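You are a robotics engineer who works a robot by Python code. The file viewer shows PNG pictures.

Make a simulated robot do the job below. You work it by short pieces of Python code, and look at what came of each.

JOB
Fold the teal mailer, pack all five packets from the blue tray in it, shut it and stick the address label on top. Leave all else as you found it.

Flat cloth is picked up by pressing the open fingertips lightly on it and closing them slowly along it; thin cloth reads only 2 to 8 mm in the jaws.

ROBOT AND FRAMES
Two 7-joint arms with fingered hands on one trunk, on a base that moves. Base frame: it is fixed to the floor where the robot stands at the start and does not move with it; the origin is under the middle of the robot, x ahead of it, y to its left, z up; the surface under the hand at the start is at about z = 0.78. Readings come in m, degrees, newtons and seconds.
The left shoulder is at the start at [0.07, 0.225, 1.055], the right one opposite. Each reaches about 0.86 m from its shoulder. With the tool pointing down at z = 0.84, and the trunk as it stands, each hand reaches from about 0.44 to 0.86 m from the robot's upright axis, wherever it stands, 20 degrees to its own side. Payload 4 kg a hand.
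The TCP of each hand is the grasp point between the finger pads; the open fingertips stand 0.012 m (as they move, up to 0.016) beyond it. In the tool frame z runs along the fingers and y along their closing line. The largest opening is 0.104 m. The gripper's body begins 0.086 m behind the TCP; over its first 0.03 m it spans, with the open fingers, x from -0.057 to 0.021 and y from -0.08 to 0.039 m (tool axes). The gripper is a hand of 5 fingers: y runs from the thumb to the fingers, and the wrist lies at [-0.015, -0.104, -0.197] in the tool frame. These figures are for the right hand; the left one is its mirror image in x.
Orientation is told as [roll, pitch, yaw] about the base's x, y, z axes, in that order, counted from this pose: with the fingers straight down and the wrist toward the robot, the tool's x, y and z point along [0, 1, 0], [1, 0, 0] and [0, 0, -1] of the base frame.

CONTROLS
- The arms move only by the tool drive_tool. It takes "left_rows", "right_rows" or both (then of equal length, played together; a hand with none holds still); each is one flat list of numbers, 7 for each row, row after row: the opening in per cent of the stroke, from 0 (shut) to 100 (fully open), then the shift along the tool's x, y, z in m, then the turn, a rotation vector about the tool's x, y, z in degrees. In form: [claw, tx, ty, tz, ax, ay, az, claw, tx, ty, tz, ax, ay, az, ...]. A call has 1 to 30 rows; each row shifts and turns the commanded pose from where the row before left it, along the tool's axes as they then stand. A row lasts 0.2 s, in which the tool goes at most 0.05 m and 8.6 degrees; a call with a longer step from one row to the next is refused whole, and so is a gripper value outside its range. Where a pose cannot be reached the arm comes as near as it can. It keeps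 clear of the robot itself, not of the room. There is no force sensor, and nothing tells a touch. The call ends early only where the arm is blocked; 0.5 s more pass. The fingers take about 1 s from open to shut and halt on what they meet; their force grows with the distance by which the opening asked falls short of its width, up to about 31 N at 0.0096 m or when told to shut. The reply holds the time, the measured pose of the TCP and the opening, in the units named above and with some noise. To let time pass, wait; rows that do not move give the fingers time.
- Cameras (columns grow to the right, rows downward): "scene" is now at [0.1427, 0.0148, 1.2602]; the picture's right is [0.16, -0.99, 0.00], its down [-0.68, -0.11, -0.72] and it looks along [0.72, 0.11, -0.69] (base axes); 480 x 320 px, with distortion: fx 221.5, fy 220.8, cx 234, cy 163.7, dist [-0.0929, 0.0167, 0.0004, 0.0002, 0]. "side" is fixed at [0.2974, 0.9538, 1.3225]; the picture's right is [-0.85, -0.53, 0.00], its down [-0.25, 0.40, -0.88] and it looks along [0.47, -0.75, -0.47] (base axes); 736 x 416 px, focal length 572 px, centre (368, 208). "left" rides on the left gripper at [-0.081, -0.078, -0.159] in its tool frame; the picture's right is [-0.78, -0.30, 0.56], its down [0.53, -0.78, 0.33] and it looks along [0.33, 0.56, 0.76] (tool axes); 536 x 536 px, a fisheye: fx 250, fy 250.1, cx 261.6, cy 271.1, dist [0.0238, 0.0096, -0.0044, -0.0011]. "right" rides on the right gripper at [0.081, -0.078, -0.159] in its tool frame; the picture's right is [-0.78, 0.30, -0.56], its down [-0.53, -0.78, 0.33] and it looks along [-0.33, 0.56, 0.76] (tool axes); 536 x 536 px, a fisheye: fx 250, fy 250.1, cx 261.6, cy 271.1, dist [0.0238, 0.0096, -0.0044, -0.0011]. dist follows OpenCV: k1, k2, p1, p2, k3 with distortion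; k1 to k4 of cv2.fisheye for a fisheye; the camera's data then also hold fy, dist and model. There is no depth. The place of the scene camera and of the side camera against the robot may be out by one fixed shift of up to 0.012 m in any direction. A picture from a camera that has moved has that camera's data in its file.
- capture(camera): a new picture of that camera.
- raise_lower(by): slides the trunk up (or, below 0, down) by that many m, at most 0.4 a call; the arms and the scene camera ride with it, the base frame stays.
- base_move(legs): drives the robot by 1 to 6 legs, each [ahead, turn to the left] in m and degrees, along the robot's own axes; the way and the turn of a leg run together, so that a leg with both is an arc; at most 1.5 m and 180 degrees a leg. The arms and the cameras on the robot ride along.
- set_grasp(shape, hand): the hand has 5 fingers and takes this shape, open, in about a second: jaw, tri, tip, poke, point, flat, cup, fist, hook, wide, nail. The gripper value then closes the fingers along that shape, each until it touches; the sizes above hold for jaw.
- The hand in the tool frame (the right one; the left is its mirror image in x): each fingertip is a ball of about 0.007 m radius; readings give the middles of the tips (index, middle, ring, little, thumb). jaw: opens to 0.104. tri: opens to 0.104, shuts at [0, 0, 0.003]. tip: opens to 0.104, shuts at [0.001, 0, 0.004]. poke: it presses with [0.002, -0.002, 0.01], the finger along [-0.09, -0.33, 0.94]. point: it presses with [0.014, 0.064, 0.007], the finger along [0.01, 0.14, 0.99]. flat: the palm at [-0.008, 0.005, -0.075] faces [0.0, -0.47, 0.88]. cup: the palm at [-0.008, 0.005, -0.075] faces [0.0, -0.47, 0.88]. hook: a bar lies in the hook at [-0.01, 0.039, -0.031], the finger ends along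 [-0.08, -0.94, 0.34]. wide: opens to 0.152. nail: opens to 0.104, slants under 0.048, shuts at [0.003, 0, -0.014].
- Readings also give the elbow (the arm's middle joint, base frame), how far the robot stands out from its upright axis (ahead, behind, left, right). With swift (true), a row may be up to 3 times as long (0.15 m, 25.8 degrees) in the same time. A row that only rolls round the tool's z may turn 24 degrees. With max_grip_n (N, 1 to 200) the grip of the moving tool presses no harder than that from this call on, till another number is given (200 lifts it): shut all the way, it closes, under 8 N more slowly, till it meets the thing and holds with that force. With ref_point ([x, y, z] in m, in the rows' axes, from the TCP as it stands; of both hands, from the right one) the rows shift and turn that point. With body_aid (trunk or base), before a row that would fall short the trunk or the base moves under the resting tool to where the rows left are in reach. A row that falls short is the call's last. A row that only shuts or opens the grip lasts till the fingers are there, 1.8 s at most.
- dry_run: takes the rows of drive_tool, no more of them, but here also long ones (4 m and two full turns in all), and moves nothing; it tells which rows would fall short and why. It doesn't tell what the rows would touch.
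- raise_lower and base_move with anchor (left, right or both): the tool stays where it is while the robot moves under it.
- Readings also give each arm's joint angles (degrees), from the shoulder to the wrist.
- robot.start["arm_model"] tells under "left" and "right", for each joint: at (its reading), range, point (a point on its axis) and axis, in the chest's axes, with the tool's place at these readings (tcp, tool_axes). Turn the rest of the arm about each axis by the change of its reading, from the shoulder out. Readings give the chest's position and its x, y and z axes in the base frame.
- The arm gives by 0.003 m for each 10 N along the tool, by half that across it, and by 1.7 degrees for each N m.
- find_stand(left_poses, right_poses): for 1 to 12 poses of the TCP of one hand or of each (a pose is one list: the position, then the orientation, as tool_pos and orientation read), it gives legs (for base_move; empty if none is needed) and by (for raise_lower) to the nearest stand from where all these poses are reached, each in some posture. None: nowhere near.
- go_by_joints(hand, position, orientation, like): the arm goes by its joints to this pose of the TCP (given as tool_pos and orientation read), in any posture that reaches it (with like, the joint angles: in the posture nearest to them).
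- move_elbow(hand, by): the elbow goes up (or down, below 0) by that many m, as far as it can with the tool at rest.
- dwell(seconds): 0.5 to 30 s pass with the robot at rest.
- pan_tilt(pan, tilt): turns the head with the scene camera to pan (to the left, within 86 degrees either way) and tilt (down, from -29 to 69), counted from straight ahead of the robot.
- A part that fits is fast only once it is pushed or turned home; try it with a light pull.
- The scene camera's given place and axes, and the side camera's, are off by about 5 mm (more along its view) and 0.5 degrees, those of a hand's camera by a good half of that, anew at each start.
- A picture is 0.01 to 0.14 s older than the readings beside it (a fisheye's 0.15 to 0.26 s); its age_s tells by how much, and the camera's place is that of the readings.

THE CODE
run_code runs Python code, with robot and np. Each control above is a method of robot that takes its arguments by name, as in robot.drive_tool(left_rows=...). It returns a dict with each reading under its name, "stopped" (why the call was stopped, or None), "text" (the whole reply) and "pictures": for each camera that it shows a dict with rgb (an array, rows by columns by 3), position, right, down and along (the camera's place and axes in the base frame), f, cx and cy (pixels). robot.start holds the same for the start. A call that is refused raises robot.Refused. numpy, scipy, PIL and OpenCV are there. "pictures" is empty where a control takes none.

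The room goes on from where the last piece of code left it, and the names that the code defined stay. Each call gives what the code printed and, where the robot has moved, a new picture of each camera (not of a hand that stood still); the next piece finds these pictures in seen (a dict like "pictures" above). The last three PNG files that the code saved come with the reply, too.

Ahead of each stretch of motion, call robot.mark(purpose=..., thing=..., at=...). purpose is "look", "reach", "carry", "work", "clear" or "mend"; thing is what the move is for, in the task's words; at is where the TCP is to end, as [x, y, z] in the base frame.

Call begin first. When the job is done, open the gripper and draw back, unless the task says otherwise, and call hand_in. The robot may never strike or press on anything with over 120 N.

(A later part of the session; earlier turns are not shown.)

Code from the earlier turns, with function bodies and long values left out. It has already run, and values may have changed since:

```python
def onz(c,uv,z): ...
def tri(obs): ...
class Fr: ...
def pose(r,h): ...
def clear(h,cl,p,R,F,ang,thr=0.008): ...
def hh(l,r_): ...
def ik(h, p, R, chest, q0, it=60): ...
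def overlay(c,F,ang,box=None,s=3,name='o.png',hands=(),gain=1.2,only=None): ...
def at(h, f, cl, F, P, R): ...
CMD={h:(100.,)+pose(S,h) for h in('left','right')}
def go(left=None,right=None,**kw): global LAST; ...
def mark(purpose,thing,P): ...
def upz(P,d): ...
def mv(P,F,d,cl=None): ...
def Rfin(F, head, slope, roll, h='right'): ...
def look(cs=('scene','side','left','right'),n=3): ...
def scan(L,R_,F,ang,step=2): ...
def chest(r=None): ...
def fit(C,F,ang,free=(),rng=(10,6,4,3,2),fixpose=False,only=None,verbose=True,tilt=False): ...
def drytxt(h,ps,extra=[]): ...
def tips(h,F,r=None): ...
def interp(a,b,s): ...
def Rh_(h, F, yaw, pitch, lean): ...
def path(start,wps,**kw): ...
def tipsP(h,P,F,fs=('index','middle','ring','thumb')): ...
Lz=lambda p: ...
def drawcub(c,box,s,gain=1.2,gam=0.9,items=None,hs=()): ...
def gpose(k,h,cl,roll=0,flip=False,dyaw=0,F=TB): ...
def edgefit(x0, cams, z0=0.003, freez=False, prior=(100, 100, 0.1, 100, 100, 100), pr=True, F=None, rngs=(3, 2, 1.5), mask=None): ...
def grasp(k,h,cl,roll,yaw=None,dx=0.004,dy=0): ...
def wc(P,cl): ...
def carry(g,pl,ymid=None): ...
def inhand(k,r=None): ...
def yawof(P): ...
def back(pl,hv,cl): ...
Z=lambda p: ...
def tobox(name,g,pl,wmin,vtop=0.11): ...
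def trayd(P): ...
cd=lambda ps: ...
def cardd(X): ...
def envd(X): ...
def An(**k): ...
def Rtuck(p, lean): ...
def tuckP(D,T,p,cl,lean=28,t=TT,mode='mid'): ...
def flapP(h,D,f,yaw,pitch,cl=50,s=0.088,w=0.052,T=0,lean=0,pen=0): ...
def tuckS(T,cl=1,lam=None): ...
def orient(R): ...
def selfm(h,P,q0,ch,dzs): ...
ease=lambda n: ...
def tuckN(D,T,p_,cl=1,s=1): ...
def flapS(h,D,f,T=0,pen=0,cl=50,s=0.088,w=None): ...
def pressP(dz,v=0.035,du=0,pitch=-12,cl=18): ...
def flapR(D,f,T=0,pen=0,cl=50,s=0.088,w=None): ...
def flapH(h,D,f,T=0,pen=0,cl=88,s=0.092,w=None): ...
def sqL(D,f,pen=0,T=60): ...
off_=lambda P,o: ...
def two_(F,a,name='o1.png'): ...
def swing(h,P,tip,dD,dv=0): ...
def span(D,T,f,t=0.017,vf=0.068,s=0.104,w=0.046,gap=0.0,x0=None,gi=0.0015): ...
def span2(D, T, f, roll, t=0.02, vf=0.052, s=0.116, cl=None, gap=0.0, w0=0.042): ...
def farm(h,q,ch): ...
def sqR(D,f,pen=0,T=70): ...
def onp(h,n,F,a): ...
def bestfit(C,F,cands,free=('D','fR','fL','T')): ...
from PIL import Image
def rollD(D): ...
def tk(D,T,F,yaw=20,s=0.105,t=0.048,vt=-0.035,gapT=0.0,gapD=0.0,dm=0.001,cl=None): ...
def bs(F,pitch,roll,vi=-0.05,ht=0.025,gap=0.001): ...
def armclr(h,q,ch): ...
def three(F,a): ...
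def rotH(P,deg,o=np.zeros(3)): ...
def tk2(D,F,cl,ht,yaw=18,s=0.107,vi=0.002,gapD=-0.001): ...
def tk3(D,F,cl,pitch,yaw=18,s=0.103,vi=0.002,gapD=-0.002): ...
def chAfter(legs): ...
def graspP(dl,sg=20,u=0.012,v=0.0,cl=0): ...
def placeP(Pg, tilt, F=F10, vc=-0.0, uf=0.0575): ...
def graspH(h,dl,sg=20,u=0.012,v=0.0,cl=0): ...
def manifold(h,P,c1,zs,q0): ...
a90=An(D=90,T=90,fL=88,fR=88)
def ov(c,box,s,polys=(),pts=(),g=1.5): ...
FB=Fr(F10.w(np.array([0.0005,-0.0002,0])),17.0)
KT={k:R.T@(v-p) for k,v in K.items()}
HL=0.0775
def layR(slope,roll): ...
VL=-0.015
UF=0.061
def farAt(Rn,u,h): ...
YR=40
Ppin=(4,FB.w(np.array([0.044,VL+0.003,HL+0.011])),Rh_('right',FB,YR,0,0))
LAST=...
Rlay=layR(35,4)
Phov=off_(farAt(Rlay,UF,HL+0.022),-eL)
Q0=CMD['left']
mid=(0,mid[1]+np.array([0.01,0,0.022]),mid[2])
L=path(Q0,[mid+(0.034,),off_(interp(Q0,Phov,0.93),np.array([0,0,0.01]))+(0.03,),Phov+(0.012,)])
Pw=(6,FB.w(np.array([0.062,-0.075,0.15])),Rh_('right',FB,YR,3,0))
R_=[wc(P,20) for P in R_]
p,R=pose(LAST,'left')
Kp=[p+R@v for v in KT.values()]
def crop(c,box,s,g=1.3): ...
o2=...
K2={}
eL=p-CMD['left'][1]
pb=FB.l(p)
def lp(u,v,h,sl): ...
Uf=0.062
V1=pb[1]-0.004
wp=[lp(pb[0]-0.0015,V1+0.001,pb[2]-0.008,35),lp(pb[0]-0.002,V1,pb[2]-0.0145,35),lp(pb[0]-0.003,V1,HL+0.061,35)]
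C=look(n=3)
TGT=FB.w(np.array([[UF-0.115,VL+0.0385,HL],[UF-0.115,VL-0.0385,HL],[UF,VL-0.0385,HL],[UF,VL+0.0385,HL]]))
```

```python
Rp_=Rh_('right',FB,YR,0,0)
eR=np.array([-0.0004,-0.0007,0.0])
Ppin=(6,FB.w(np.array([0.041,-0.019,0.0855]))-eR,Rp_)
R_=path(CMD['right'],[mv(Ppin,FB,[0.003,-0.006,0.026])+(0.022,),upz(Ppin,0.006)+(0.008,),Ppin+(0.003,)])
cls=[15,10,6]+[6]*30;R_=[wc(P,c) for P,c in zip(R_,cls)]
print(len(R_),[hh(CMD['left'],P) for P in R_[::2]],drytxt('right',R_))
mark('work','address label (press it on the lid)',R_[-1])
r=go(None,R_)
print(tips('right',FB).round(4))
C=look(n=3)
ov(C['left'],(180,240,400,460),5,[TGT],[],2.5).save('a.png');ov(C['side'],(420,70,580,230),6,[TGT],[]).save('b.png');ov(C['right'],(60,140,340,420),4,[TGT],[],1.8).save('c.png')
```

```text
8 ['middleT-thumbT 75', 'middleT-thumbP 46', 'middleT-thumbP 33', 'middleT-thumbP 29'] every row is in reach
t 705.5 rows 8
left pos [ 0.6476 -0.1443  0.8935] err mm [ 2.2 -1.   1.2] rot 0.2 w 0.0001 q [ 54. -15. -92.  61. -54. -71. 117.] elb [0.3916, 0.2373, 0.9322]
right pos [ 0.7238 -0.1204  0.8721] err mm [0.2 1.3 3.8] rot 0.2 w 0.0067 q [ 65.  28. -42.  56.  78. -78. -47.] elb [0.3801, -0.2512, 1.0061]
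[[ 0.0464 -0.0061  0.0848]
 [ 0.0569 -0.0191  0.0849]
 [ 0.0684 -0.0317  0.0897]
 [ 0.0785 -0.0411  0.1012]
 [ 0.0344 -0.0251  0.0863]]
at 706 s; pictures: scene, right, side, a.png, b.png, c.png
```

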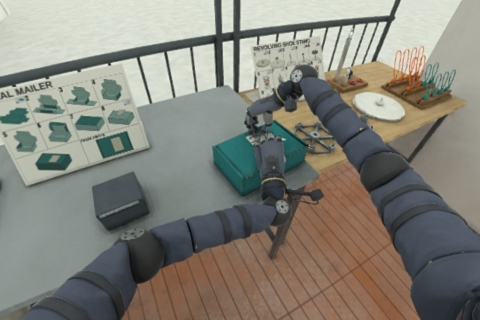

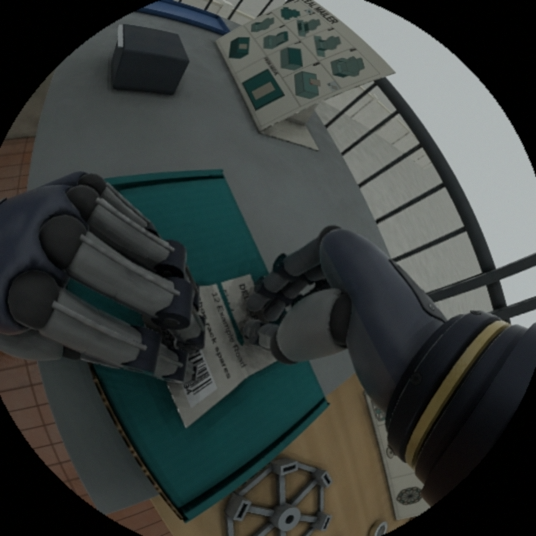

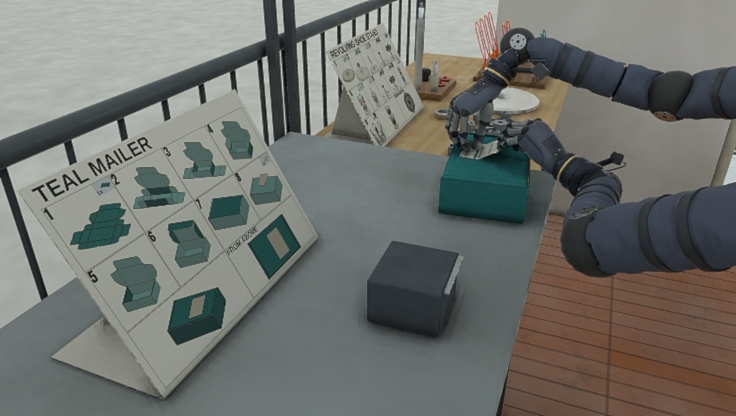

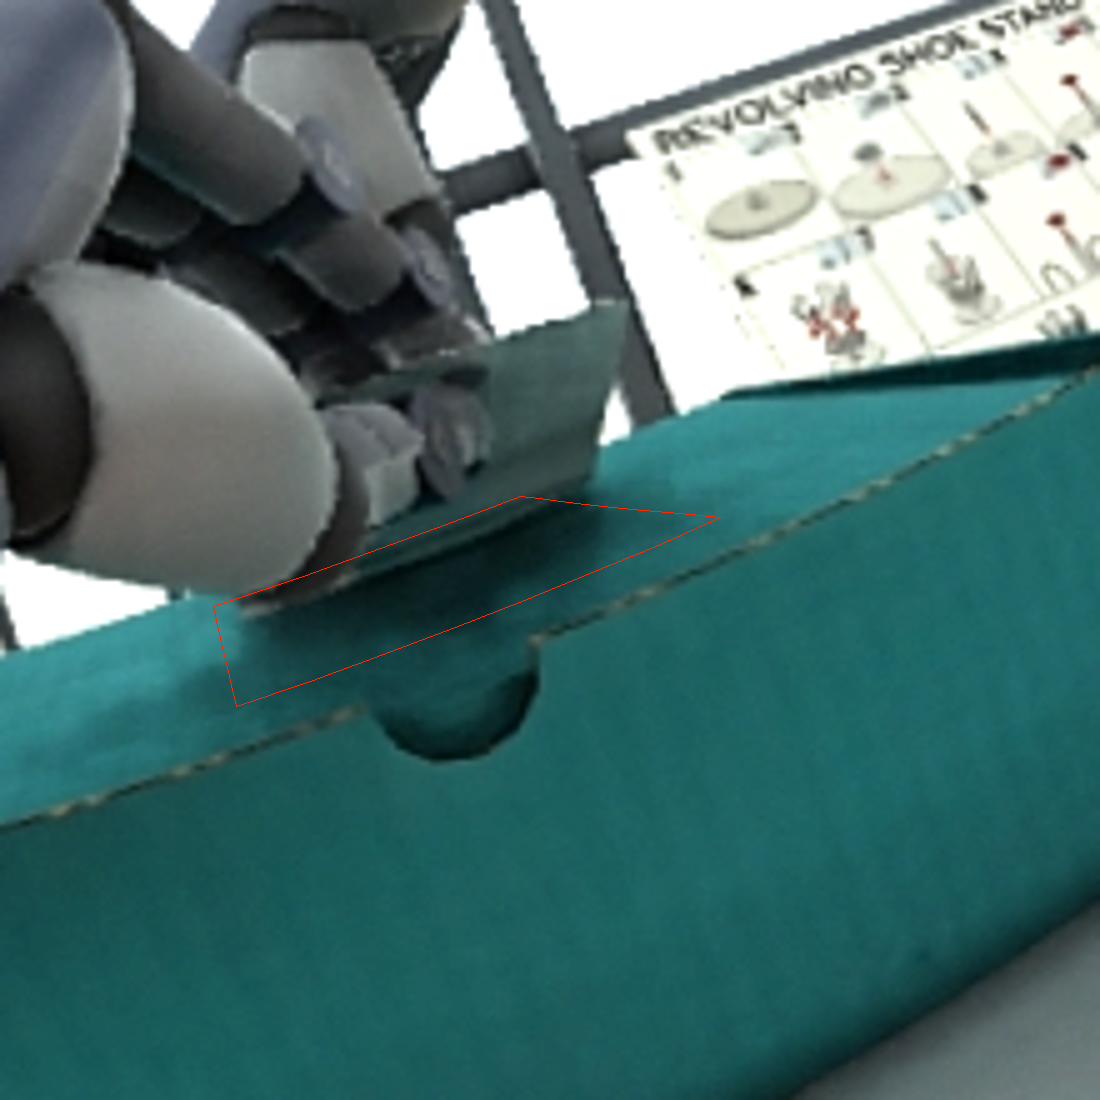

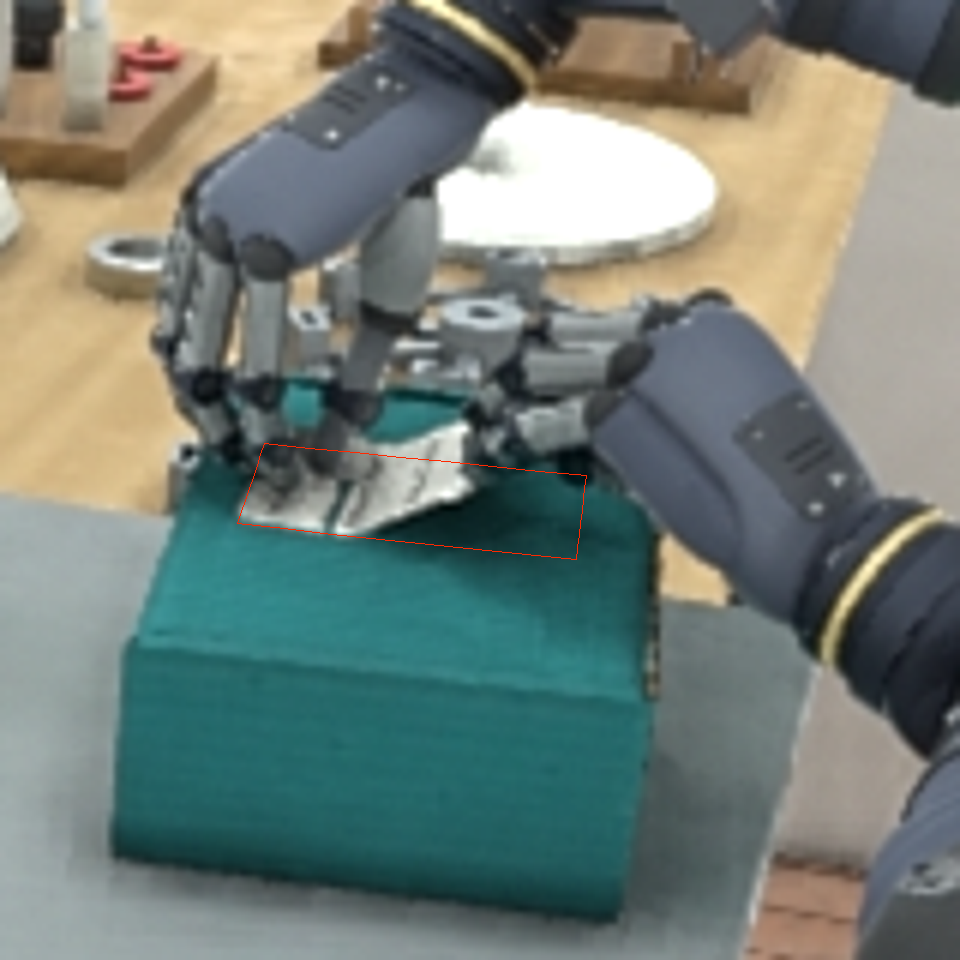

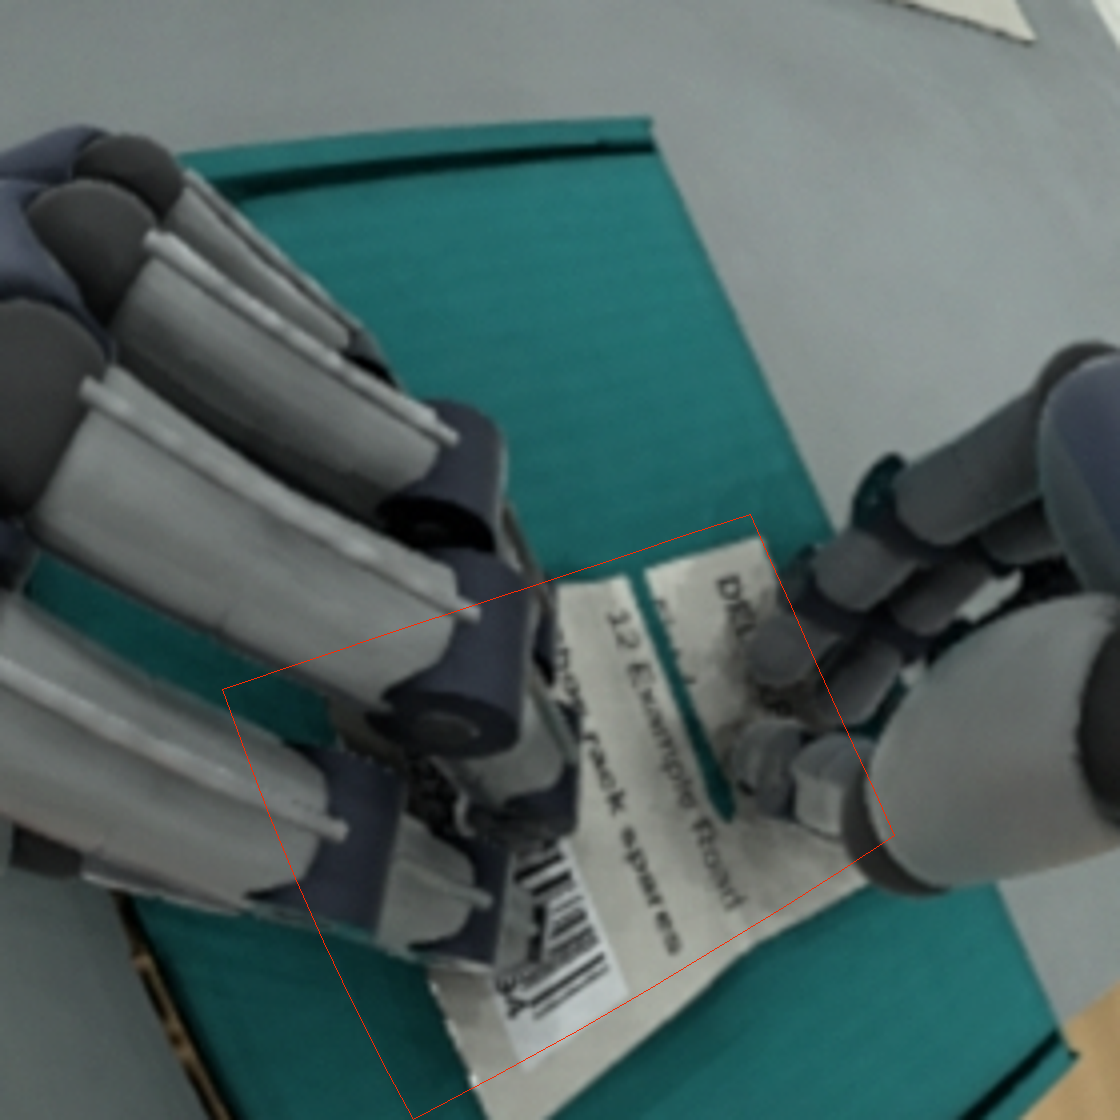

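```python
Q0=CMD['left'];yv=Q0[2][:,1];zv=Q0[2][:,2];hd=np.array([zv[0],zv[1],0]);hd/=np.linalg.norm(hd)
back=-(hd+FB.R[:,0]);back/=np.linalg.norm(back)
def rel(cl,d,up=0): return (cl,Q0[1]+yv*cl/100*0.052+back*d+np.array([0,0,up]),Q0[2])
L=[rel(6,0),rel(13,0),rel(20,0.003),rel(24,0.012),rel(24,0.026),rel(24,0.045,0.003),rel(24,0.065,0.008),rel(24,0.078,0.013)]
for P in L: print(hh(P,CMD['right']),clear('left',*off_(P,eL*0.5),FB,a90,0.012))
print(drytxt('left',L))
mark('clear','address label',L[-1])
r=go(L,None)
C=look(n=3)
ov(C['left'],(180,240,400,460),5,[TGT],[],2.5).save('a.png');ov(C['side'],(420,70,580,230),6,[TGT],[]).save('b.png');ov(C['right'],(70,190,350,470),4,[TGT],[],1.8).save('c.png')
```

```text
middleT-thumbP 25 ['F:thumbP 9', 'D:thumbP 9', 'T:thumbP 9']
middleT-thumbP 22 ['F:thumbP 12', 'D:thumbP 11', 'T:thumbP 11']
middleT-thumbP 22 []
middleT-thumbP 29 []
middleT-thumbP 43 []
indexP-cam 52 []
indexP-cam 54 []
indexP-cam 57 []
every row is in reach
t 708.3 rows 8
left pos [ 0.5755 -0.1392  0.9185] err mm [ 2.8 -1.   1.8] rot 0.2 w 0.0259 q [ 51. -12. -92.  78. -54. -80. 106.] elb [0.3849, 0.2533, 0.9154]
right pos [ 0.7234 -0.12    0.8723] err mm [-0.2  1.7  4. ] rot 0.1 w 0.0059 q [ 66.  28. -44.  56.  79. -78. -47.] elb [0.3778, -0.2514, 1.0087]
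at 708 s; pictures: scene, left, side, a.png, b.png, c.png
```

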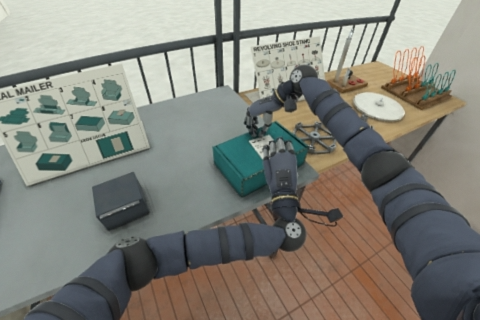

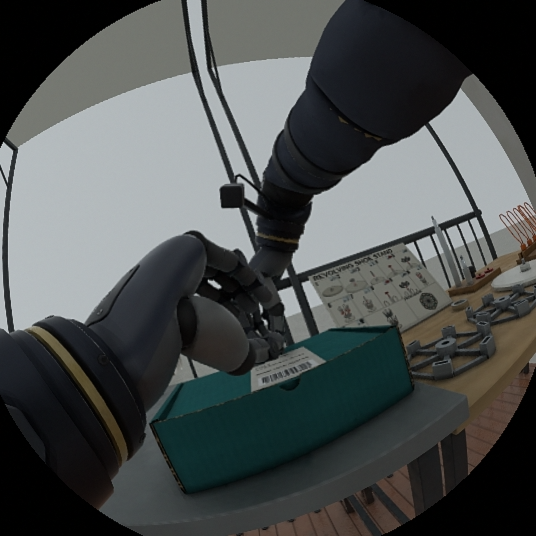

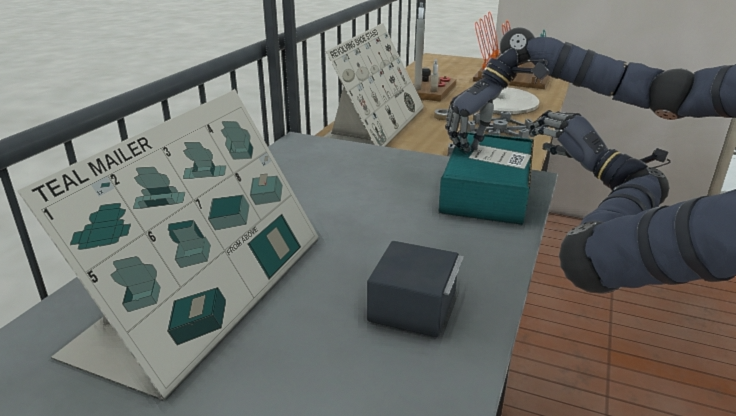

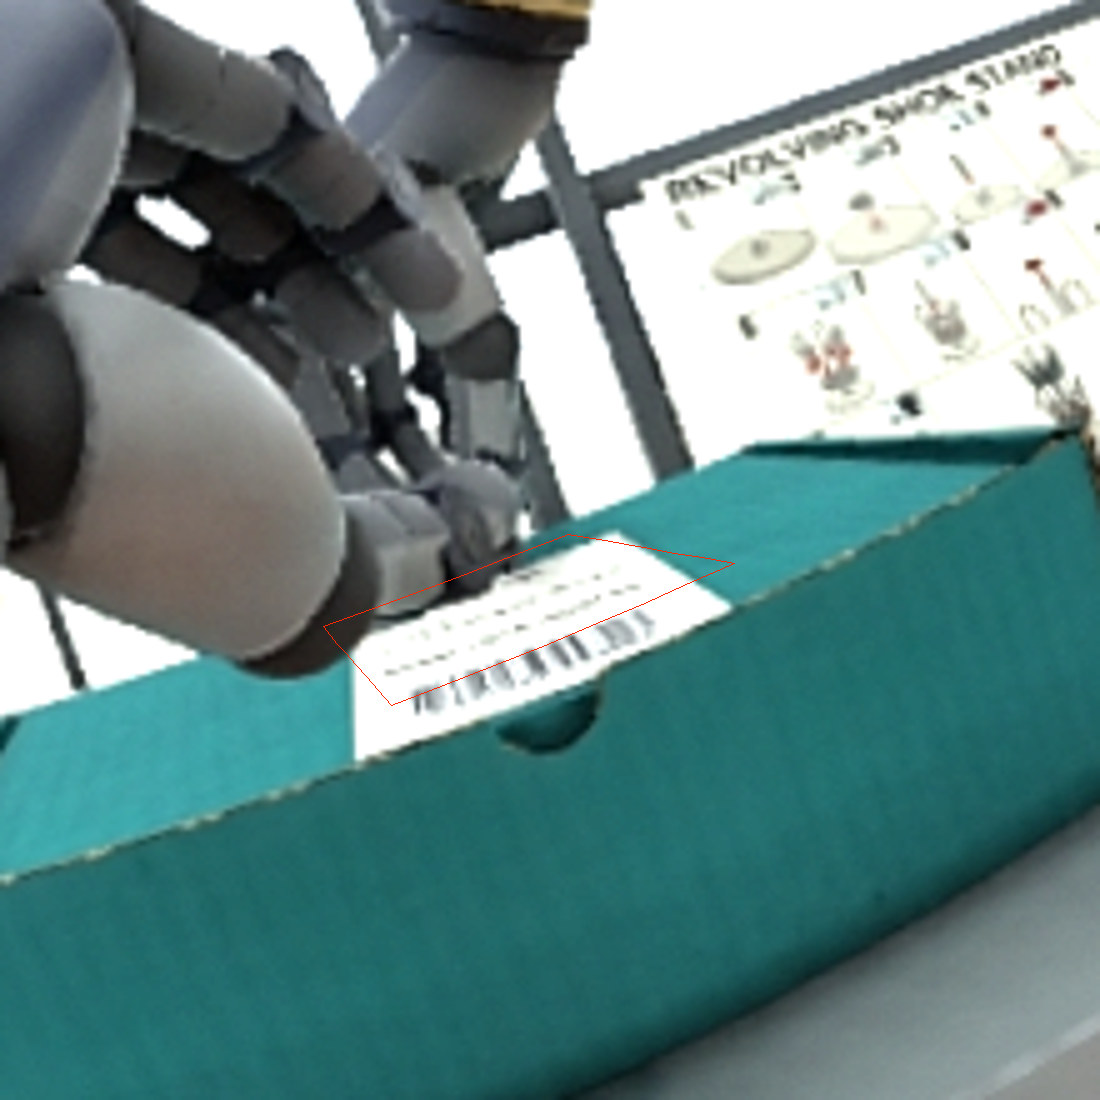

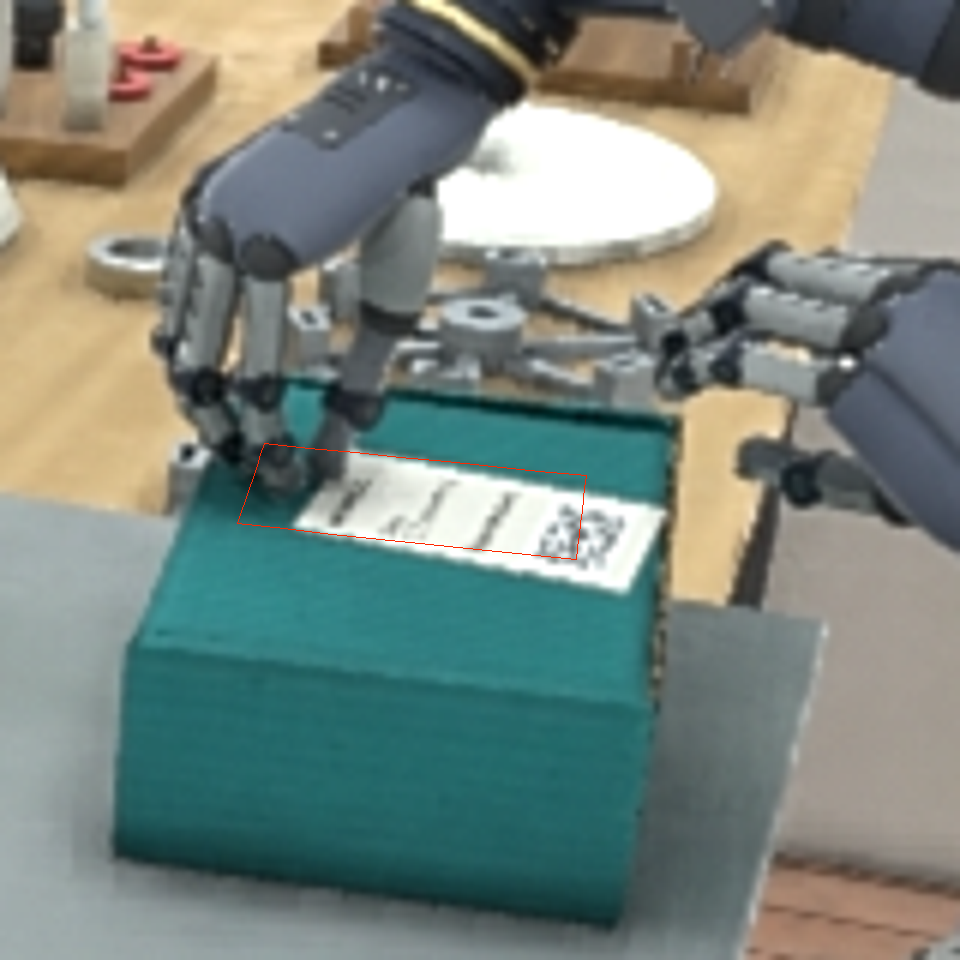

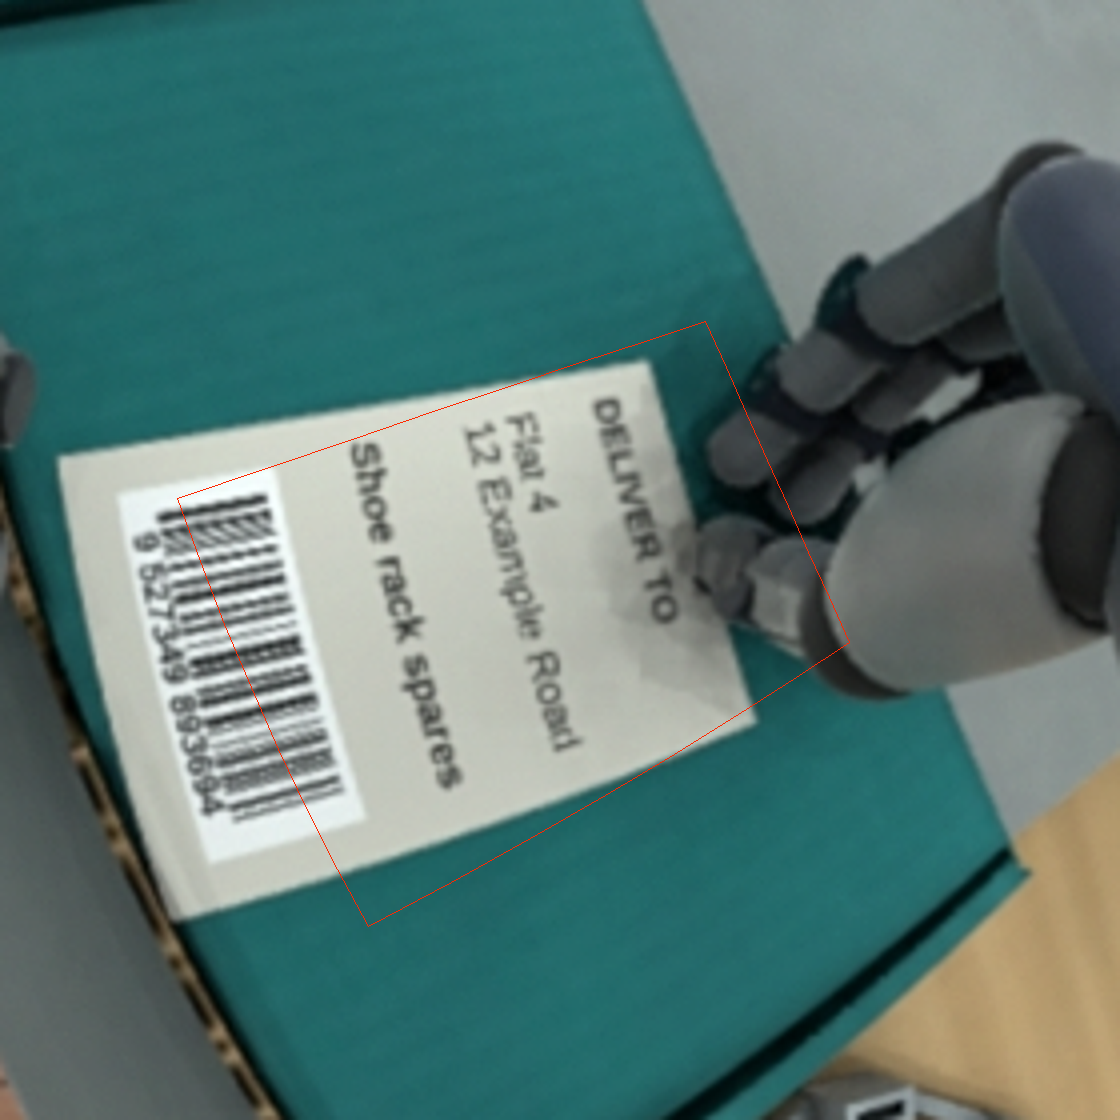

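```python
for cam in ('right','left','side','scene'):
    G_,a_=fit({cam:C[cam]},FB,An(D=90,T=92,fL=88,fR=88),free=(),rng=(8,6,4,3,2),verbose=False);print(cam,FB.l(G_.o).round(4),round(G_.yaw,1))
G,a_=fit(C,FB,An(D=90,T=92,fL=88,fR=88),free=(),rng=(8,6,4,3,2),verbose=False);print(FB.l(G.o).round(4),G.yaw)
uv=np.array([(650,362),(757,720),(178,922),(58,457)])/4+[70-.5,190-.5]
for h in (0.075,0.0775):
    X=G.l(onz(C['right'],uv,G.o[2]+h));print(h,X.round(4).tolist(),np.linalg.norm(X[0]-X[1]),np.linalg.norm(X[1]-X[2]),np.linalg.norm(X[2]-X[3]),np.linalg.norm(X[3]-X[0]))
print(tips('right',G).round(4))
Image.fromarray(overlay(C['right'],G,An(D=90,T=92,fL=88,fR=88),(40,130,380,536),2.5,None,(),1.8)).save('a.png')
crop(C['right'],(70,350,150,450),10,2).save('b.png');crop(C['left'],(235,335,345,405),10,2).save('c.png')
```

```text
right [-0.0013 -0.0012  0.    ] 16.5
left [-0.0019  0.0004  0.    ] 16.7
side [-0.0022  0.0099  0.    ] 16.1
scene [-0.0044 -0.0004  0.    ] 15.9
[-0.0017 -0.0005  0.    ] 16.52565786356475
0.075 [[0.0466, 0.0204, 0.075], [0.0352, -0.0565, 0.075], [-0.0799, -0.0398, 0.075], [-0.0697, 0.0367, 0.075]] 0.07772842885400463 0.11631979915540867 0.07714662858732033 0.11752606623209536
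0.0775 [[0.045, 0.02, 0.0775], [0.0337, -0.0558, 0.0775], [-0.0797, -0.0393, 0.0775], [-0.0697, 0.0361, 0.0775]] 0.07662152157313447 0.11466332372559764 0.07604800654983793 0.11585241271404106
[[ 0.0479 -0.0047  0.085 ]
 [ 0.0582 -0.0176  0.0872]
 [ 0.0701 -0.0301  0.0899]
 [ 0.0802 -0.0394  0.1013]
 [ 0.0354 -0.0234  0.0867]]
at 708 s; pictures: a.png, b.png, c.png
```

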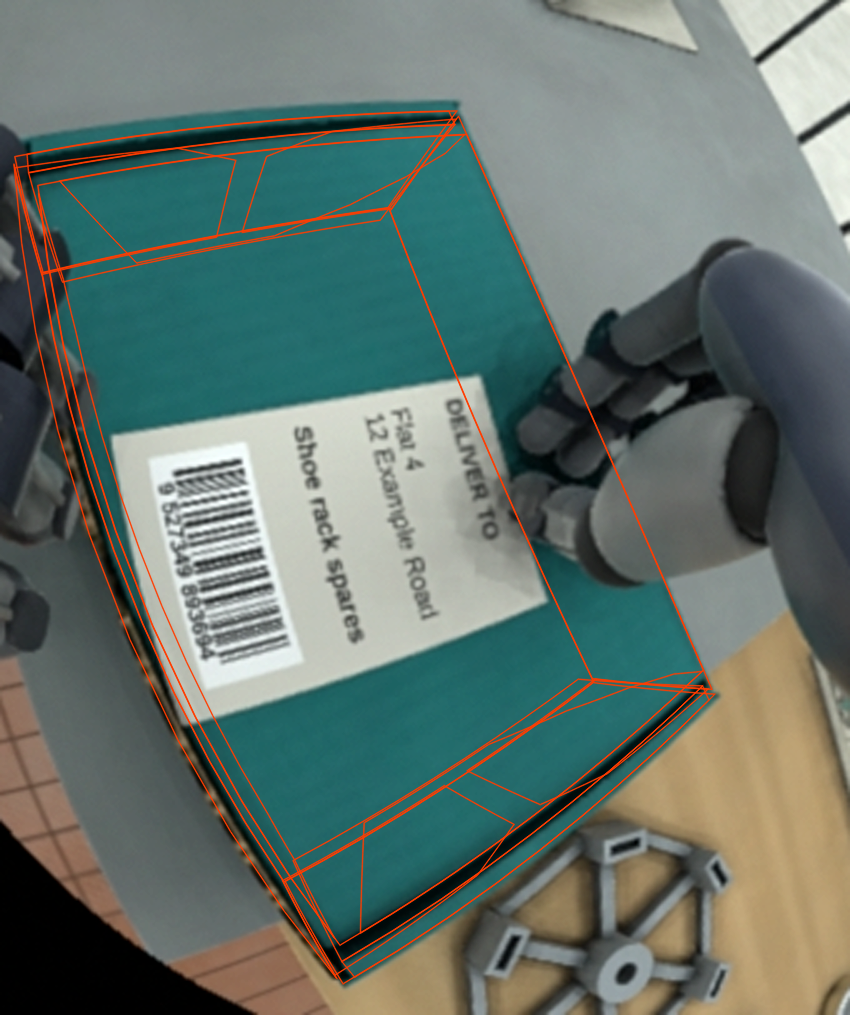

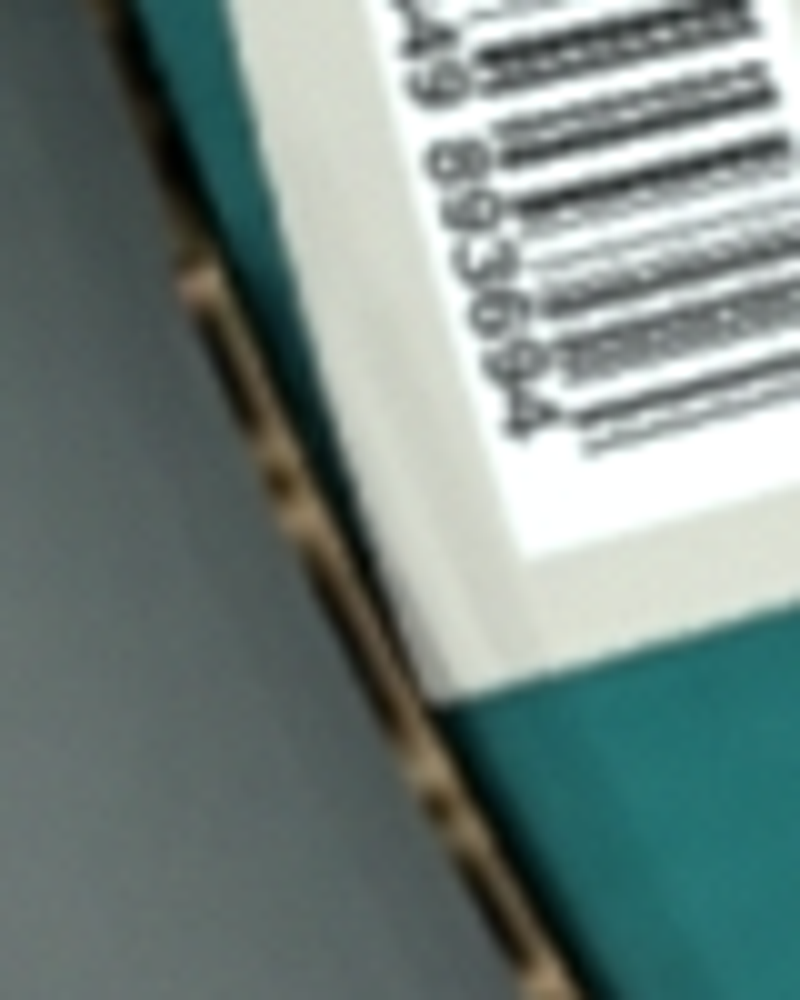

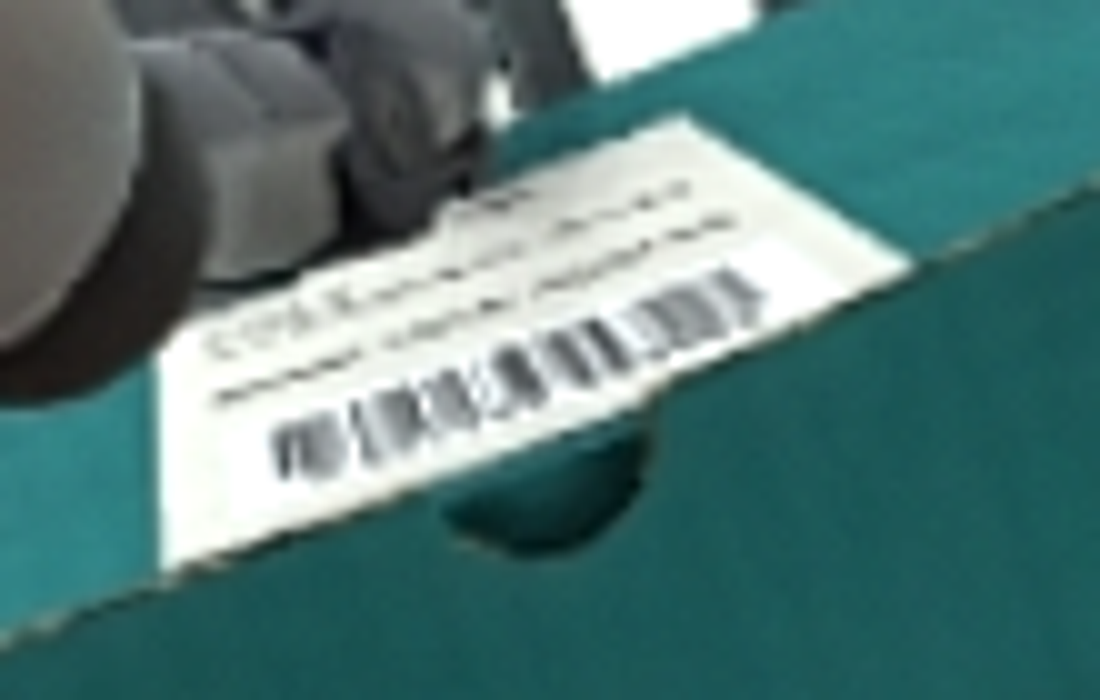

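```python
FC=Fr(G.o.copy(),G.yaw);ch=chest()
hl=lambda U:0.0765+0.015*U
best=[]
for head in (-25,-35):
  for slope in (35,45):
    for cl in (45,55):
        Rn=Rfin(FC,head,slope,0,'left');P=at('left','index',cl,FC,np.array([-0.066,0.066,0.083]),Rn)
        q,ep,er,el=ik('left',P[1],P[2],ch,np.array(LAST['left_joint angles']))
        print(head,slope,cl,np.round(q),round(ep),clear('left',*P,FC,a90,0.012),tipsP('left',P,FC).round(3).tolist())
```

```text
-25 35 45 [ 47.  -5. -93.  85. -45. -88.  92.] 0 ['F:thumbT 4', 'sL:littleT 12', 'tL:littleT 9', 'iL:littleT 9', 'D:middleT -2', 'T:indexT 4', 'fL:littleT 10'] [[-0.066, 0.066, 0.083], [-0.058, 0.081, 0.083], [-0.054, 0.098, 0.086], [-0.096, 0.087, 0.033]]
-25 35 55 [ 46.  -5. -93.  85. -45. -88.  92.] 0 ['F:indexT 10', 'sL:littleT 12', 'tL:littleT 9', 'iL:littleT 9', 'D:middleT -2', 'T:indexT 4', 'fL:littleT 10'] [[-0.066, 0.066, 0.083], [-0.058, 0.081, 0.083], [-0.054, 0.098, 0.086], [-0.102, 0.089, 0.025]]
-25 45 45 [ 48.  -5. -88.  90. -34. -89.  85.] 0 ['F:indexT 10', 'tL:littleT 12', 'iL:littleT 12', 'D:middleT -2', 'T:indexT 4'] [[-0.066, 0.066, 0.083], [-0.059, 0.081, 0.083], [-0.053, 0.098, 0.086], [-0.104, 0.09, 0.04]]
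-25 45 55 [ 48.  -5. -89.  90. -34. -89.  85.] 0 ['F:indexT 10', 'tL:littleT 12', 'iL:littleT 12', 'D:middleT -2', 'T:indexT 4'] [[-0.066, 0.066, 0.083], [-0.058, 0.081, 0.083], [-0.053, 0.098, 0.086], [-0.11, 0.093, 0.033]]
-35 35 45 [ 50.   2. -95.  92. -43. -79.  94.] 0 ['F:thumbT 0', 'tL:littleT 10', 'iL:littleT 10', 'D:middleT -2', 'T:indexT 4', 'fL:littleT 10'] [[-0.066, 0.066, 0.083], [-0.056, 0.08, 0.083], [-0.048, 0.095, 0.086], [-0.092, 0.092, 0.033]]
-35 35 55 [ 50.   2. -95.  92. -43. -80.  95.] 0 ['F:thumbT 5', 'tL:littleT 9', 'iL:littleT 9', 'D:middleT -2', 'T:indexT 4', 'fL:littleT 10'] [[-0.066, 0.066, 0.083], [-0.056, 0.08, 0.083], [-0.048, 0.095, 0.086], [-0.097, 0.095, 0.025]]
-35 45 45 [ 52.   2. -91.  96. -29. -80.  87.] 0 ['F:thumbT 7', 'D:middleT -2', 'T:indexT 4'] [[-0.066, 0.066, 0.083], [-0.056, 0.08, 0.083], [-0.048, 0.095, 0.086], [-0.099, 0.096, 0.04]]
-35 45 55 [ 52.   2. -92.  96. -30. -81.  87.] 0 ['F:indexT 10', 'D:middleT -2', 'T:indexT 4'] [[-0.066, 0.066, 0.083], [-0.056, 0.08, 0.083], [-0.048, 0.095, 0.086], [-0.105, 0.1, 0.033]]
at 708 s; pictures: none, as the robot has not moved
```

```python
eL=np.array([0.0025,-0.001,0.0012])
PA=off_(at('left','index',45,FC,np.array([-0.064,0.068,0.083]),Rfin(FC,-35,47,0,'left')),-eL)
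Q0=CMD['left']
l1=interp(Q0,PA,0.6);l1=(l1[0],FC.w(FC.l(PA[1])+np.array([-0.03,-0.025,0.04])),l1[2])
L=path(Q0,[l1,mv(PA,FC,[-0.003,0,0.008])+(0.016,),upz(PA,-0.006)+(0.005,)],v=0.03)
cen=np.array([-0.017,-0.010])
def onLab(u,v,yaw,cl,dz,pitch=2):
    Rn=Rh_('right',FC,yaw,pitch,0);P=(cl,FC.w(np.array([u,v,0.09])),Rn);t=tipsP('right',P,FC)
    g=min(t[i,2]-0.007-hl(t[i,0]) for i in (0,1,3));return off_(upz(P,-g+dz),-np.array([0,0.0,0.0]))
PS=onLab(cen[0],cen[1],30,50,0.0)
P0=CMD['right']
R_=path(P0,[upz(wc(P0,8),0.012)+(0.007,),upz(PS,0.012)+(0.025,),upz(PS,0.003)+(0.006,)],n=len(L)-1)
cl_=np.r_[6,6,np.linspace(6,50,6)[1:],[50]*20];R_=[wc(P,c) for P,c in zip(R_,cl_)]+[upz(PS,0.001)]
print(len(L),len(R_));scan(L,R_,FC,a90,1);print(tipsP('right',PS,FC).round(4),drytxt('left',L),drytxt('right',R_))
```

```text
9 9
0 [] ['D:middleT 3'] indexP-cam 79
1 [] [] indexP-cam 98
2 [] [] indexP-cam 108
3 [] [] indexT-thumbP 100
4 [] [] indexM-thumbP 86
5 ['D:middleT 4', 'T:indexT 6'] [] indexT-indexT 81
6 ['D:middleT -2', 'T:indexT 3'] ['D:thumbT 7'] indexT-indexT 82
7 ['tL:littleT 8', 'iL:littleT 8', 'D:middleT -6', 'T:indexT 2'] ['D:thumbT 1'] indexT-indexT 81
8 ['F:indexT 8', 'tL:littleT 5', 'iL:littleT 5', 'D:indexT -8', 'T:indexT 1', 'fL:littleT 5'] ['D:thumbT -1'] indexT-indexT 81
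8 ['F:indexT 8', 'tL:littleT 5', 'iL:littleT 5', 'D:indexT -8', 'T:indexT 1', 'fL:littleT 5'] ['D:thumbT -1'] indexT-indexT 81
[[ 0.0087  0.0117  0.0843]
 [ 0.0172 -0.003   0.0838]
 [ 0.0264 -0.0173  0.0878]
 [-0.0461 -0.0268  0.0829]] every row is in reach every row is in reach
at 708 s; pictures: scene, side
```

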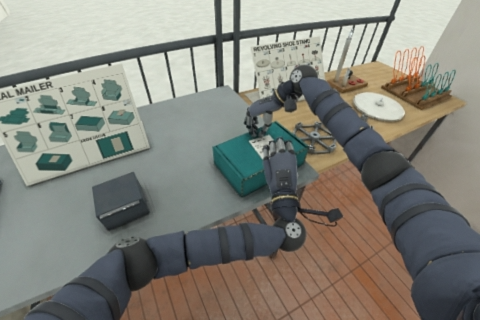

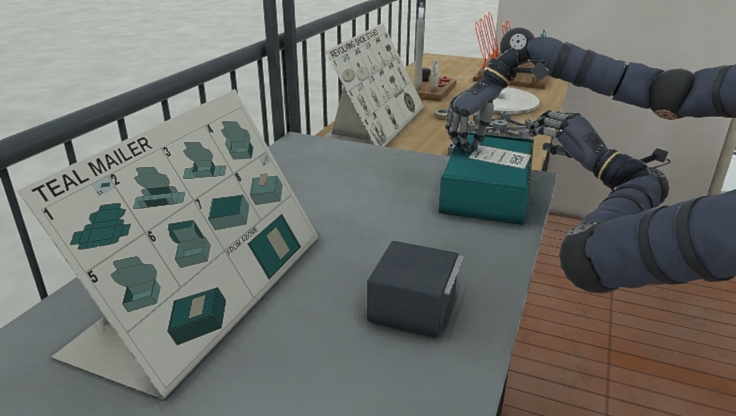

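```python
mark('mend','address label (slid forward on the lid)',R_[-1])
r=go(L,R_,max_grip_n=200)
print(tips('left',FC).round(4));print(tips('right',FC).round(4))
C=look(n=3)
def labov():
    ov(C['left'],(200,260,420,480),5,[TGT],[],2.5).save('a.png');ov(C['side'],(420,90,580,230),6,[TGT],[]).save('b.png');ov(C['right'],(110,190,390,470),4,[TGT],[],1.8).save('c.png')
TGT=FC.w(np.array([[UF-0.115,VL+0.0385,HL],[UF-0.115,VL-0.0385,HL],[UF,VL-0.0385,HL],[UF,VL+0.0385,HL]]))
labov()
```

```text
t 710.6 rows 9
left pos [ 0.575  -0.0571  0.8448] err mm [ 2.7 -1.4  4.3] rot 0.4 w 0.0478 q [ 51.   2. -88.  97. -28. -79.  84.] elb [0.4016, 0.3359, 0.906]
right pos [ 0.6629 -0.1325  0.8704] err mm [-0.6 -0.9 -0. ] rot 0.2 w 0.0517 q [ 54.  41. -40.  82.  76. -73. -26.] elb [0.3126, -0.3118, 0.9779]
[[-0.0636  0.0673  0.0797]
 [-0.0533  0.0799  0.0804]
 [-0.0466  0.0957  0.0825]
 [-0.0446  0.1126  0.0924]
 [-0.0972  0.0988  0.0381]]
[[ 0.0078  0.0112  0.085 ]
 [ 0.0161 -0.0036  0.0845]
 [ 0.0244 -0.0178  0.0879]
 [ 0.0336 -0.0313  0.1011]
 [-0.0475 -0.0278  0.0837]]
at 711 s; pictures: scene, right, left, side, a.png, b.png, c.png
```

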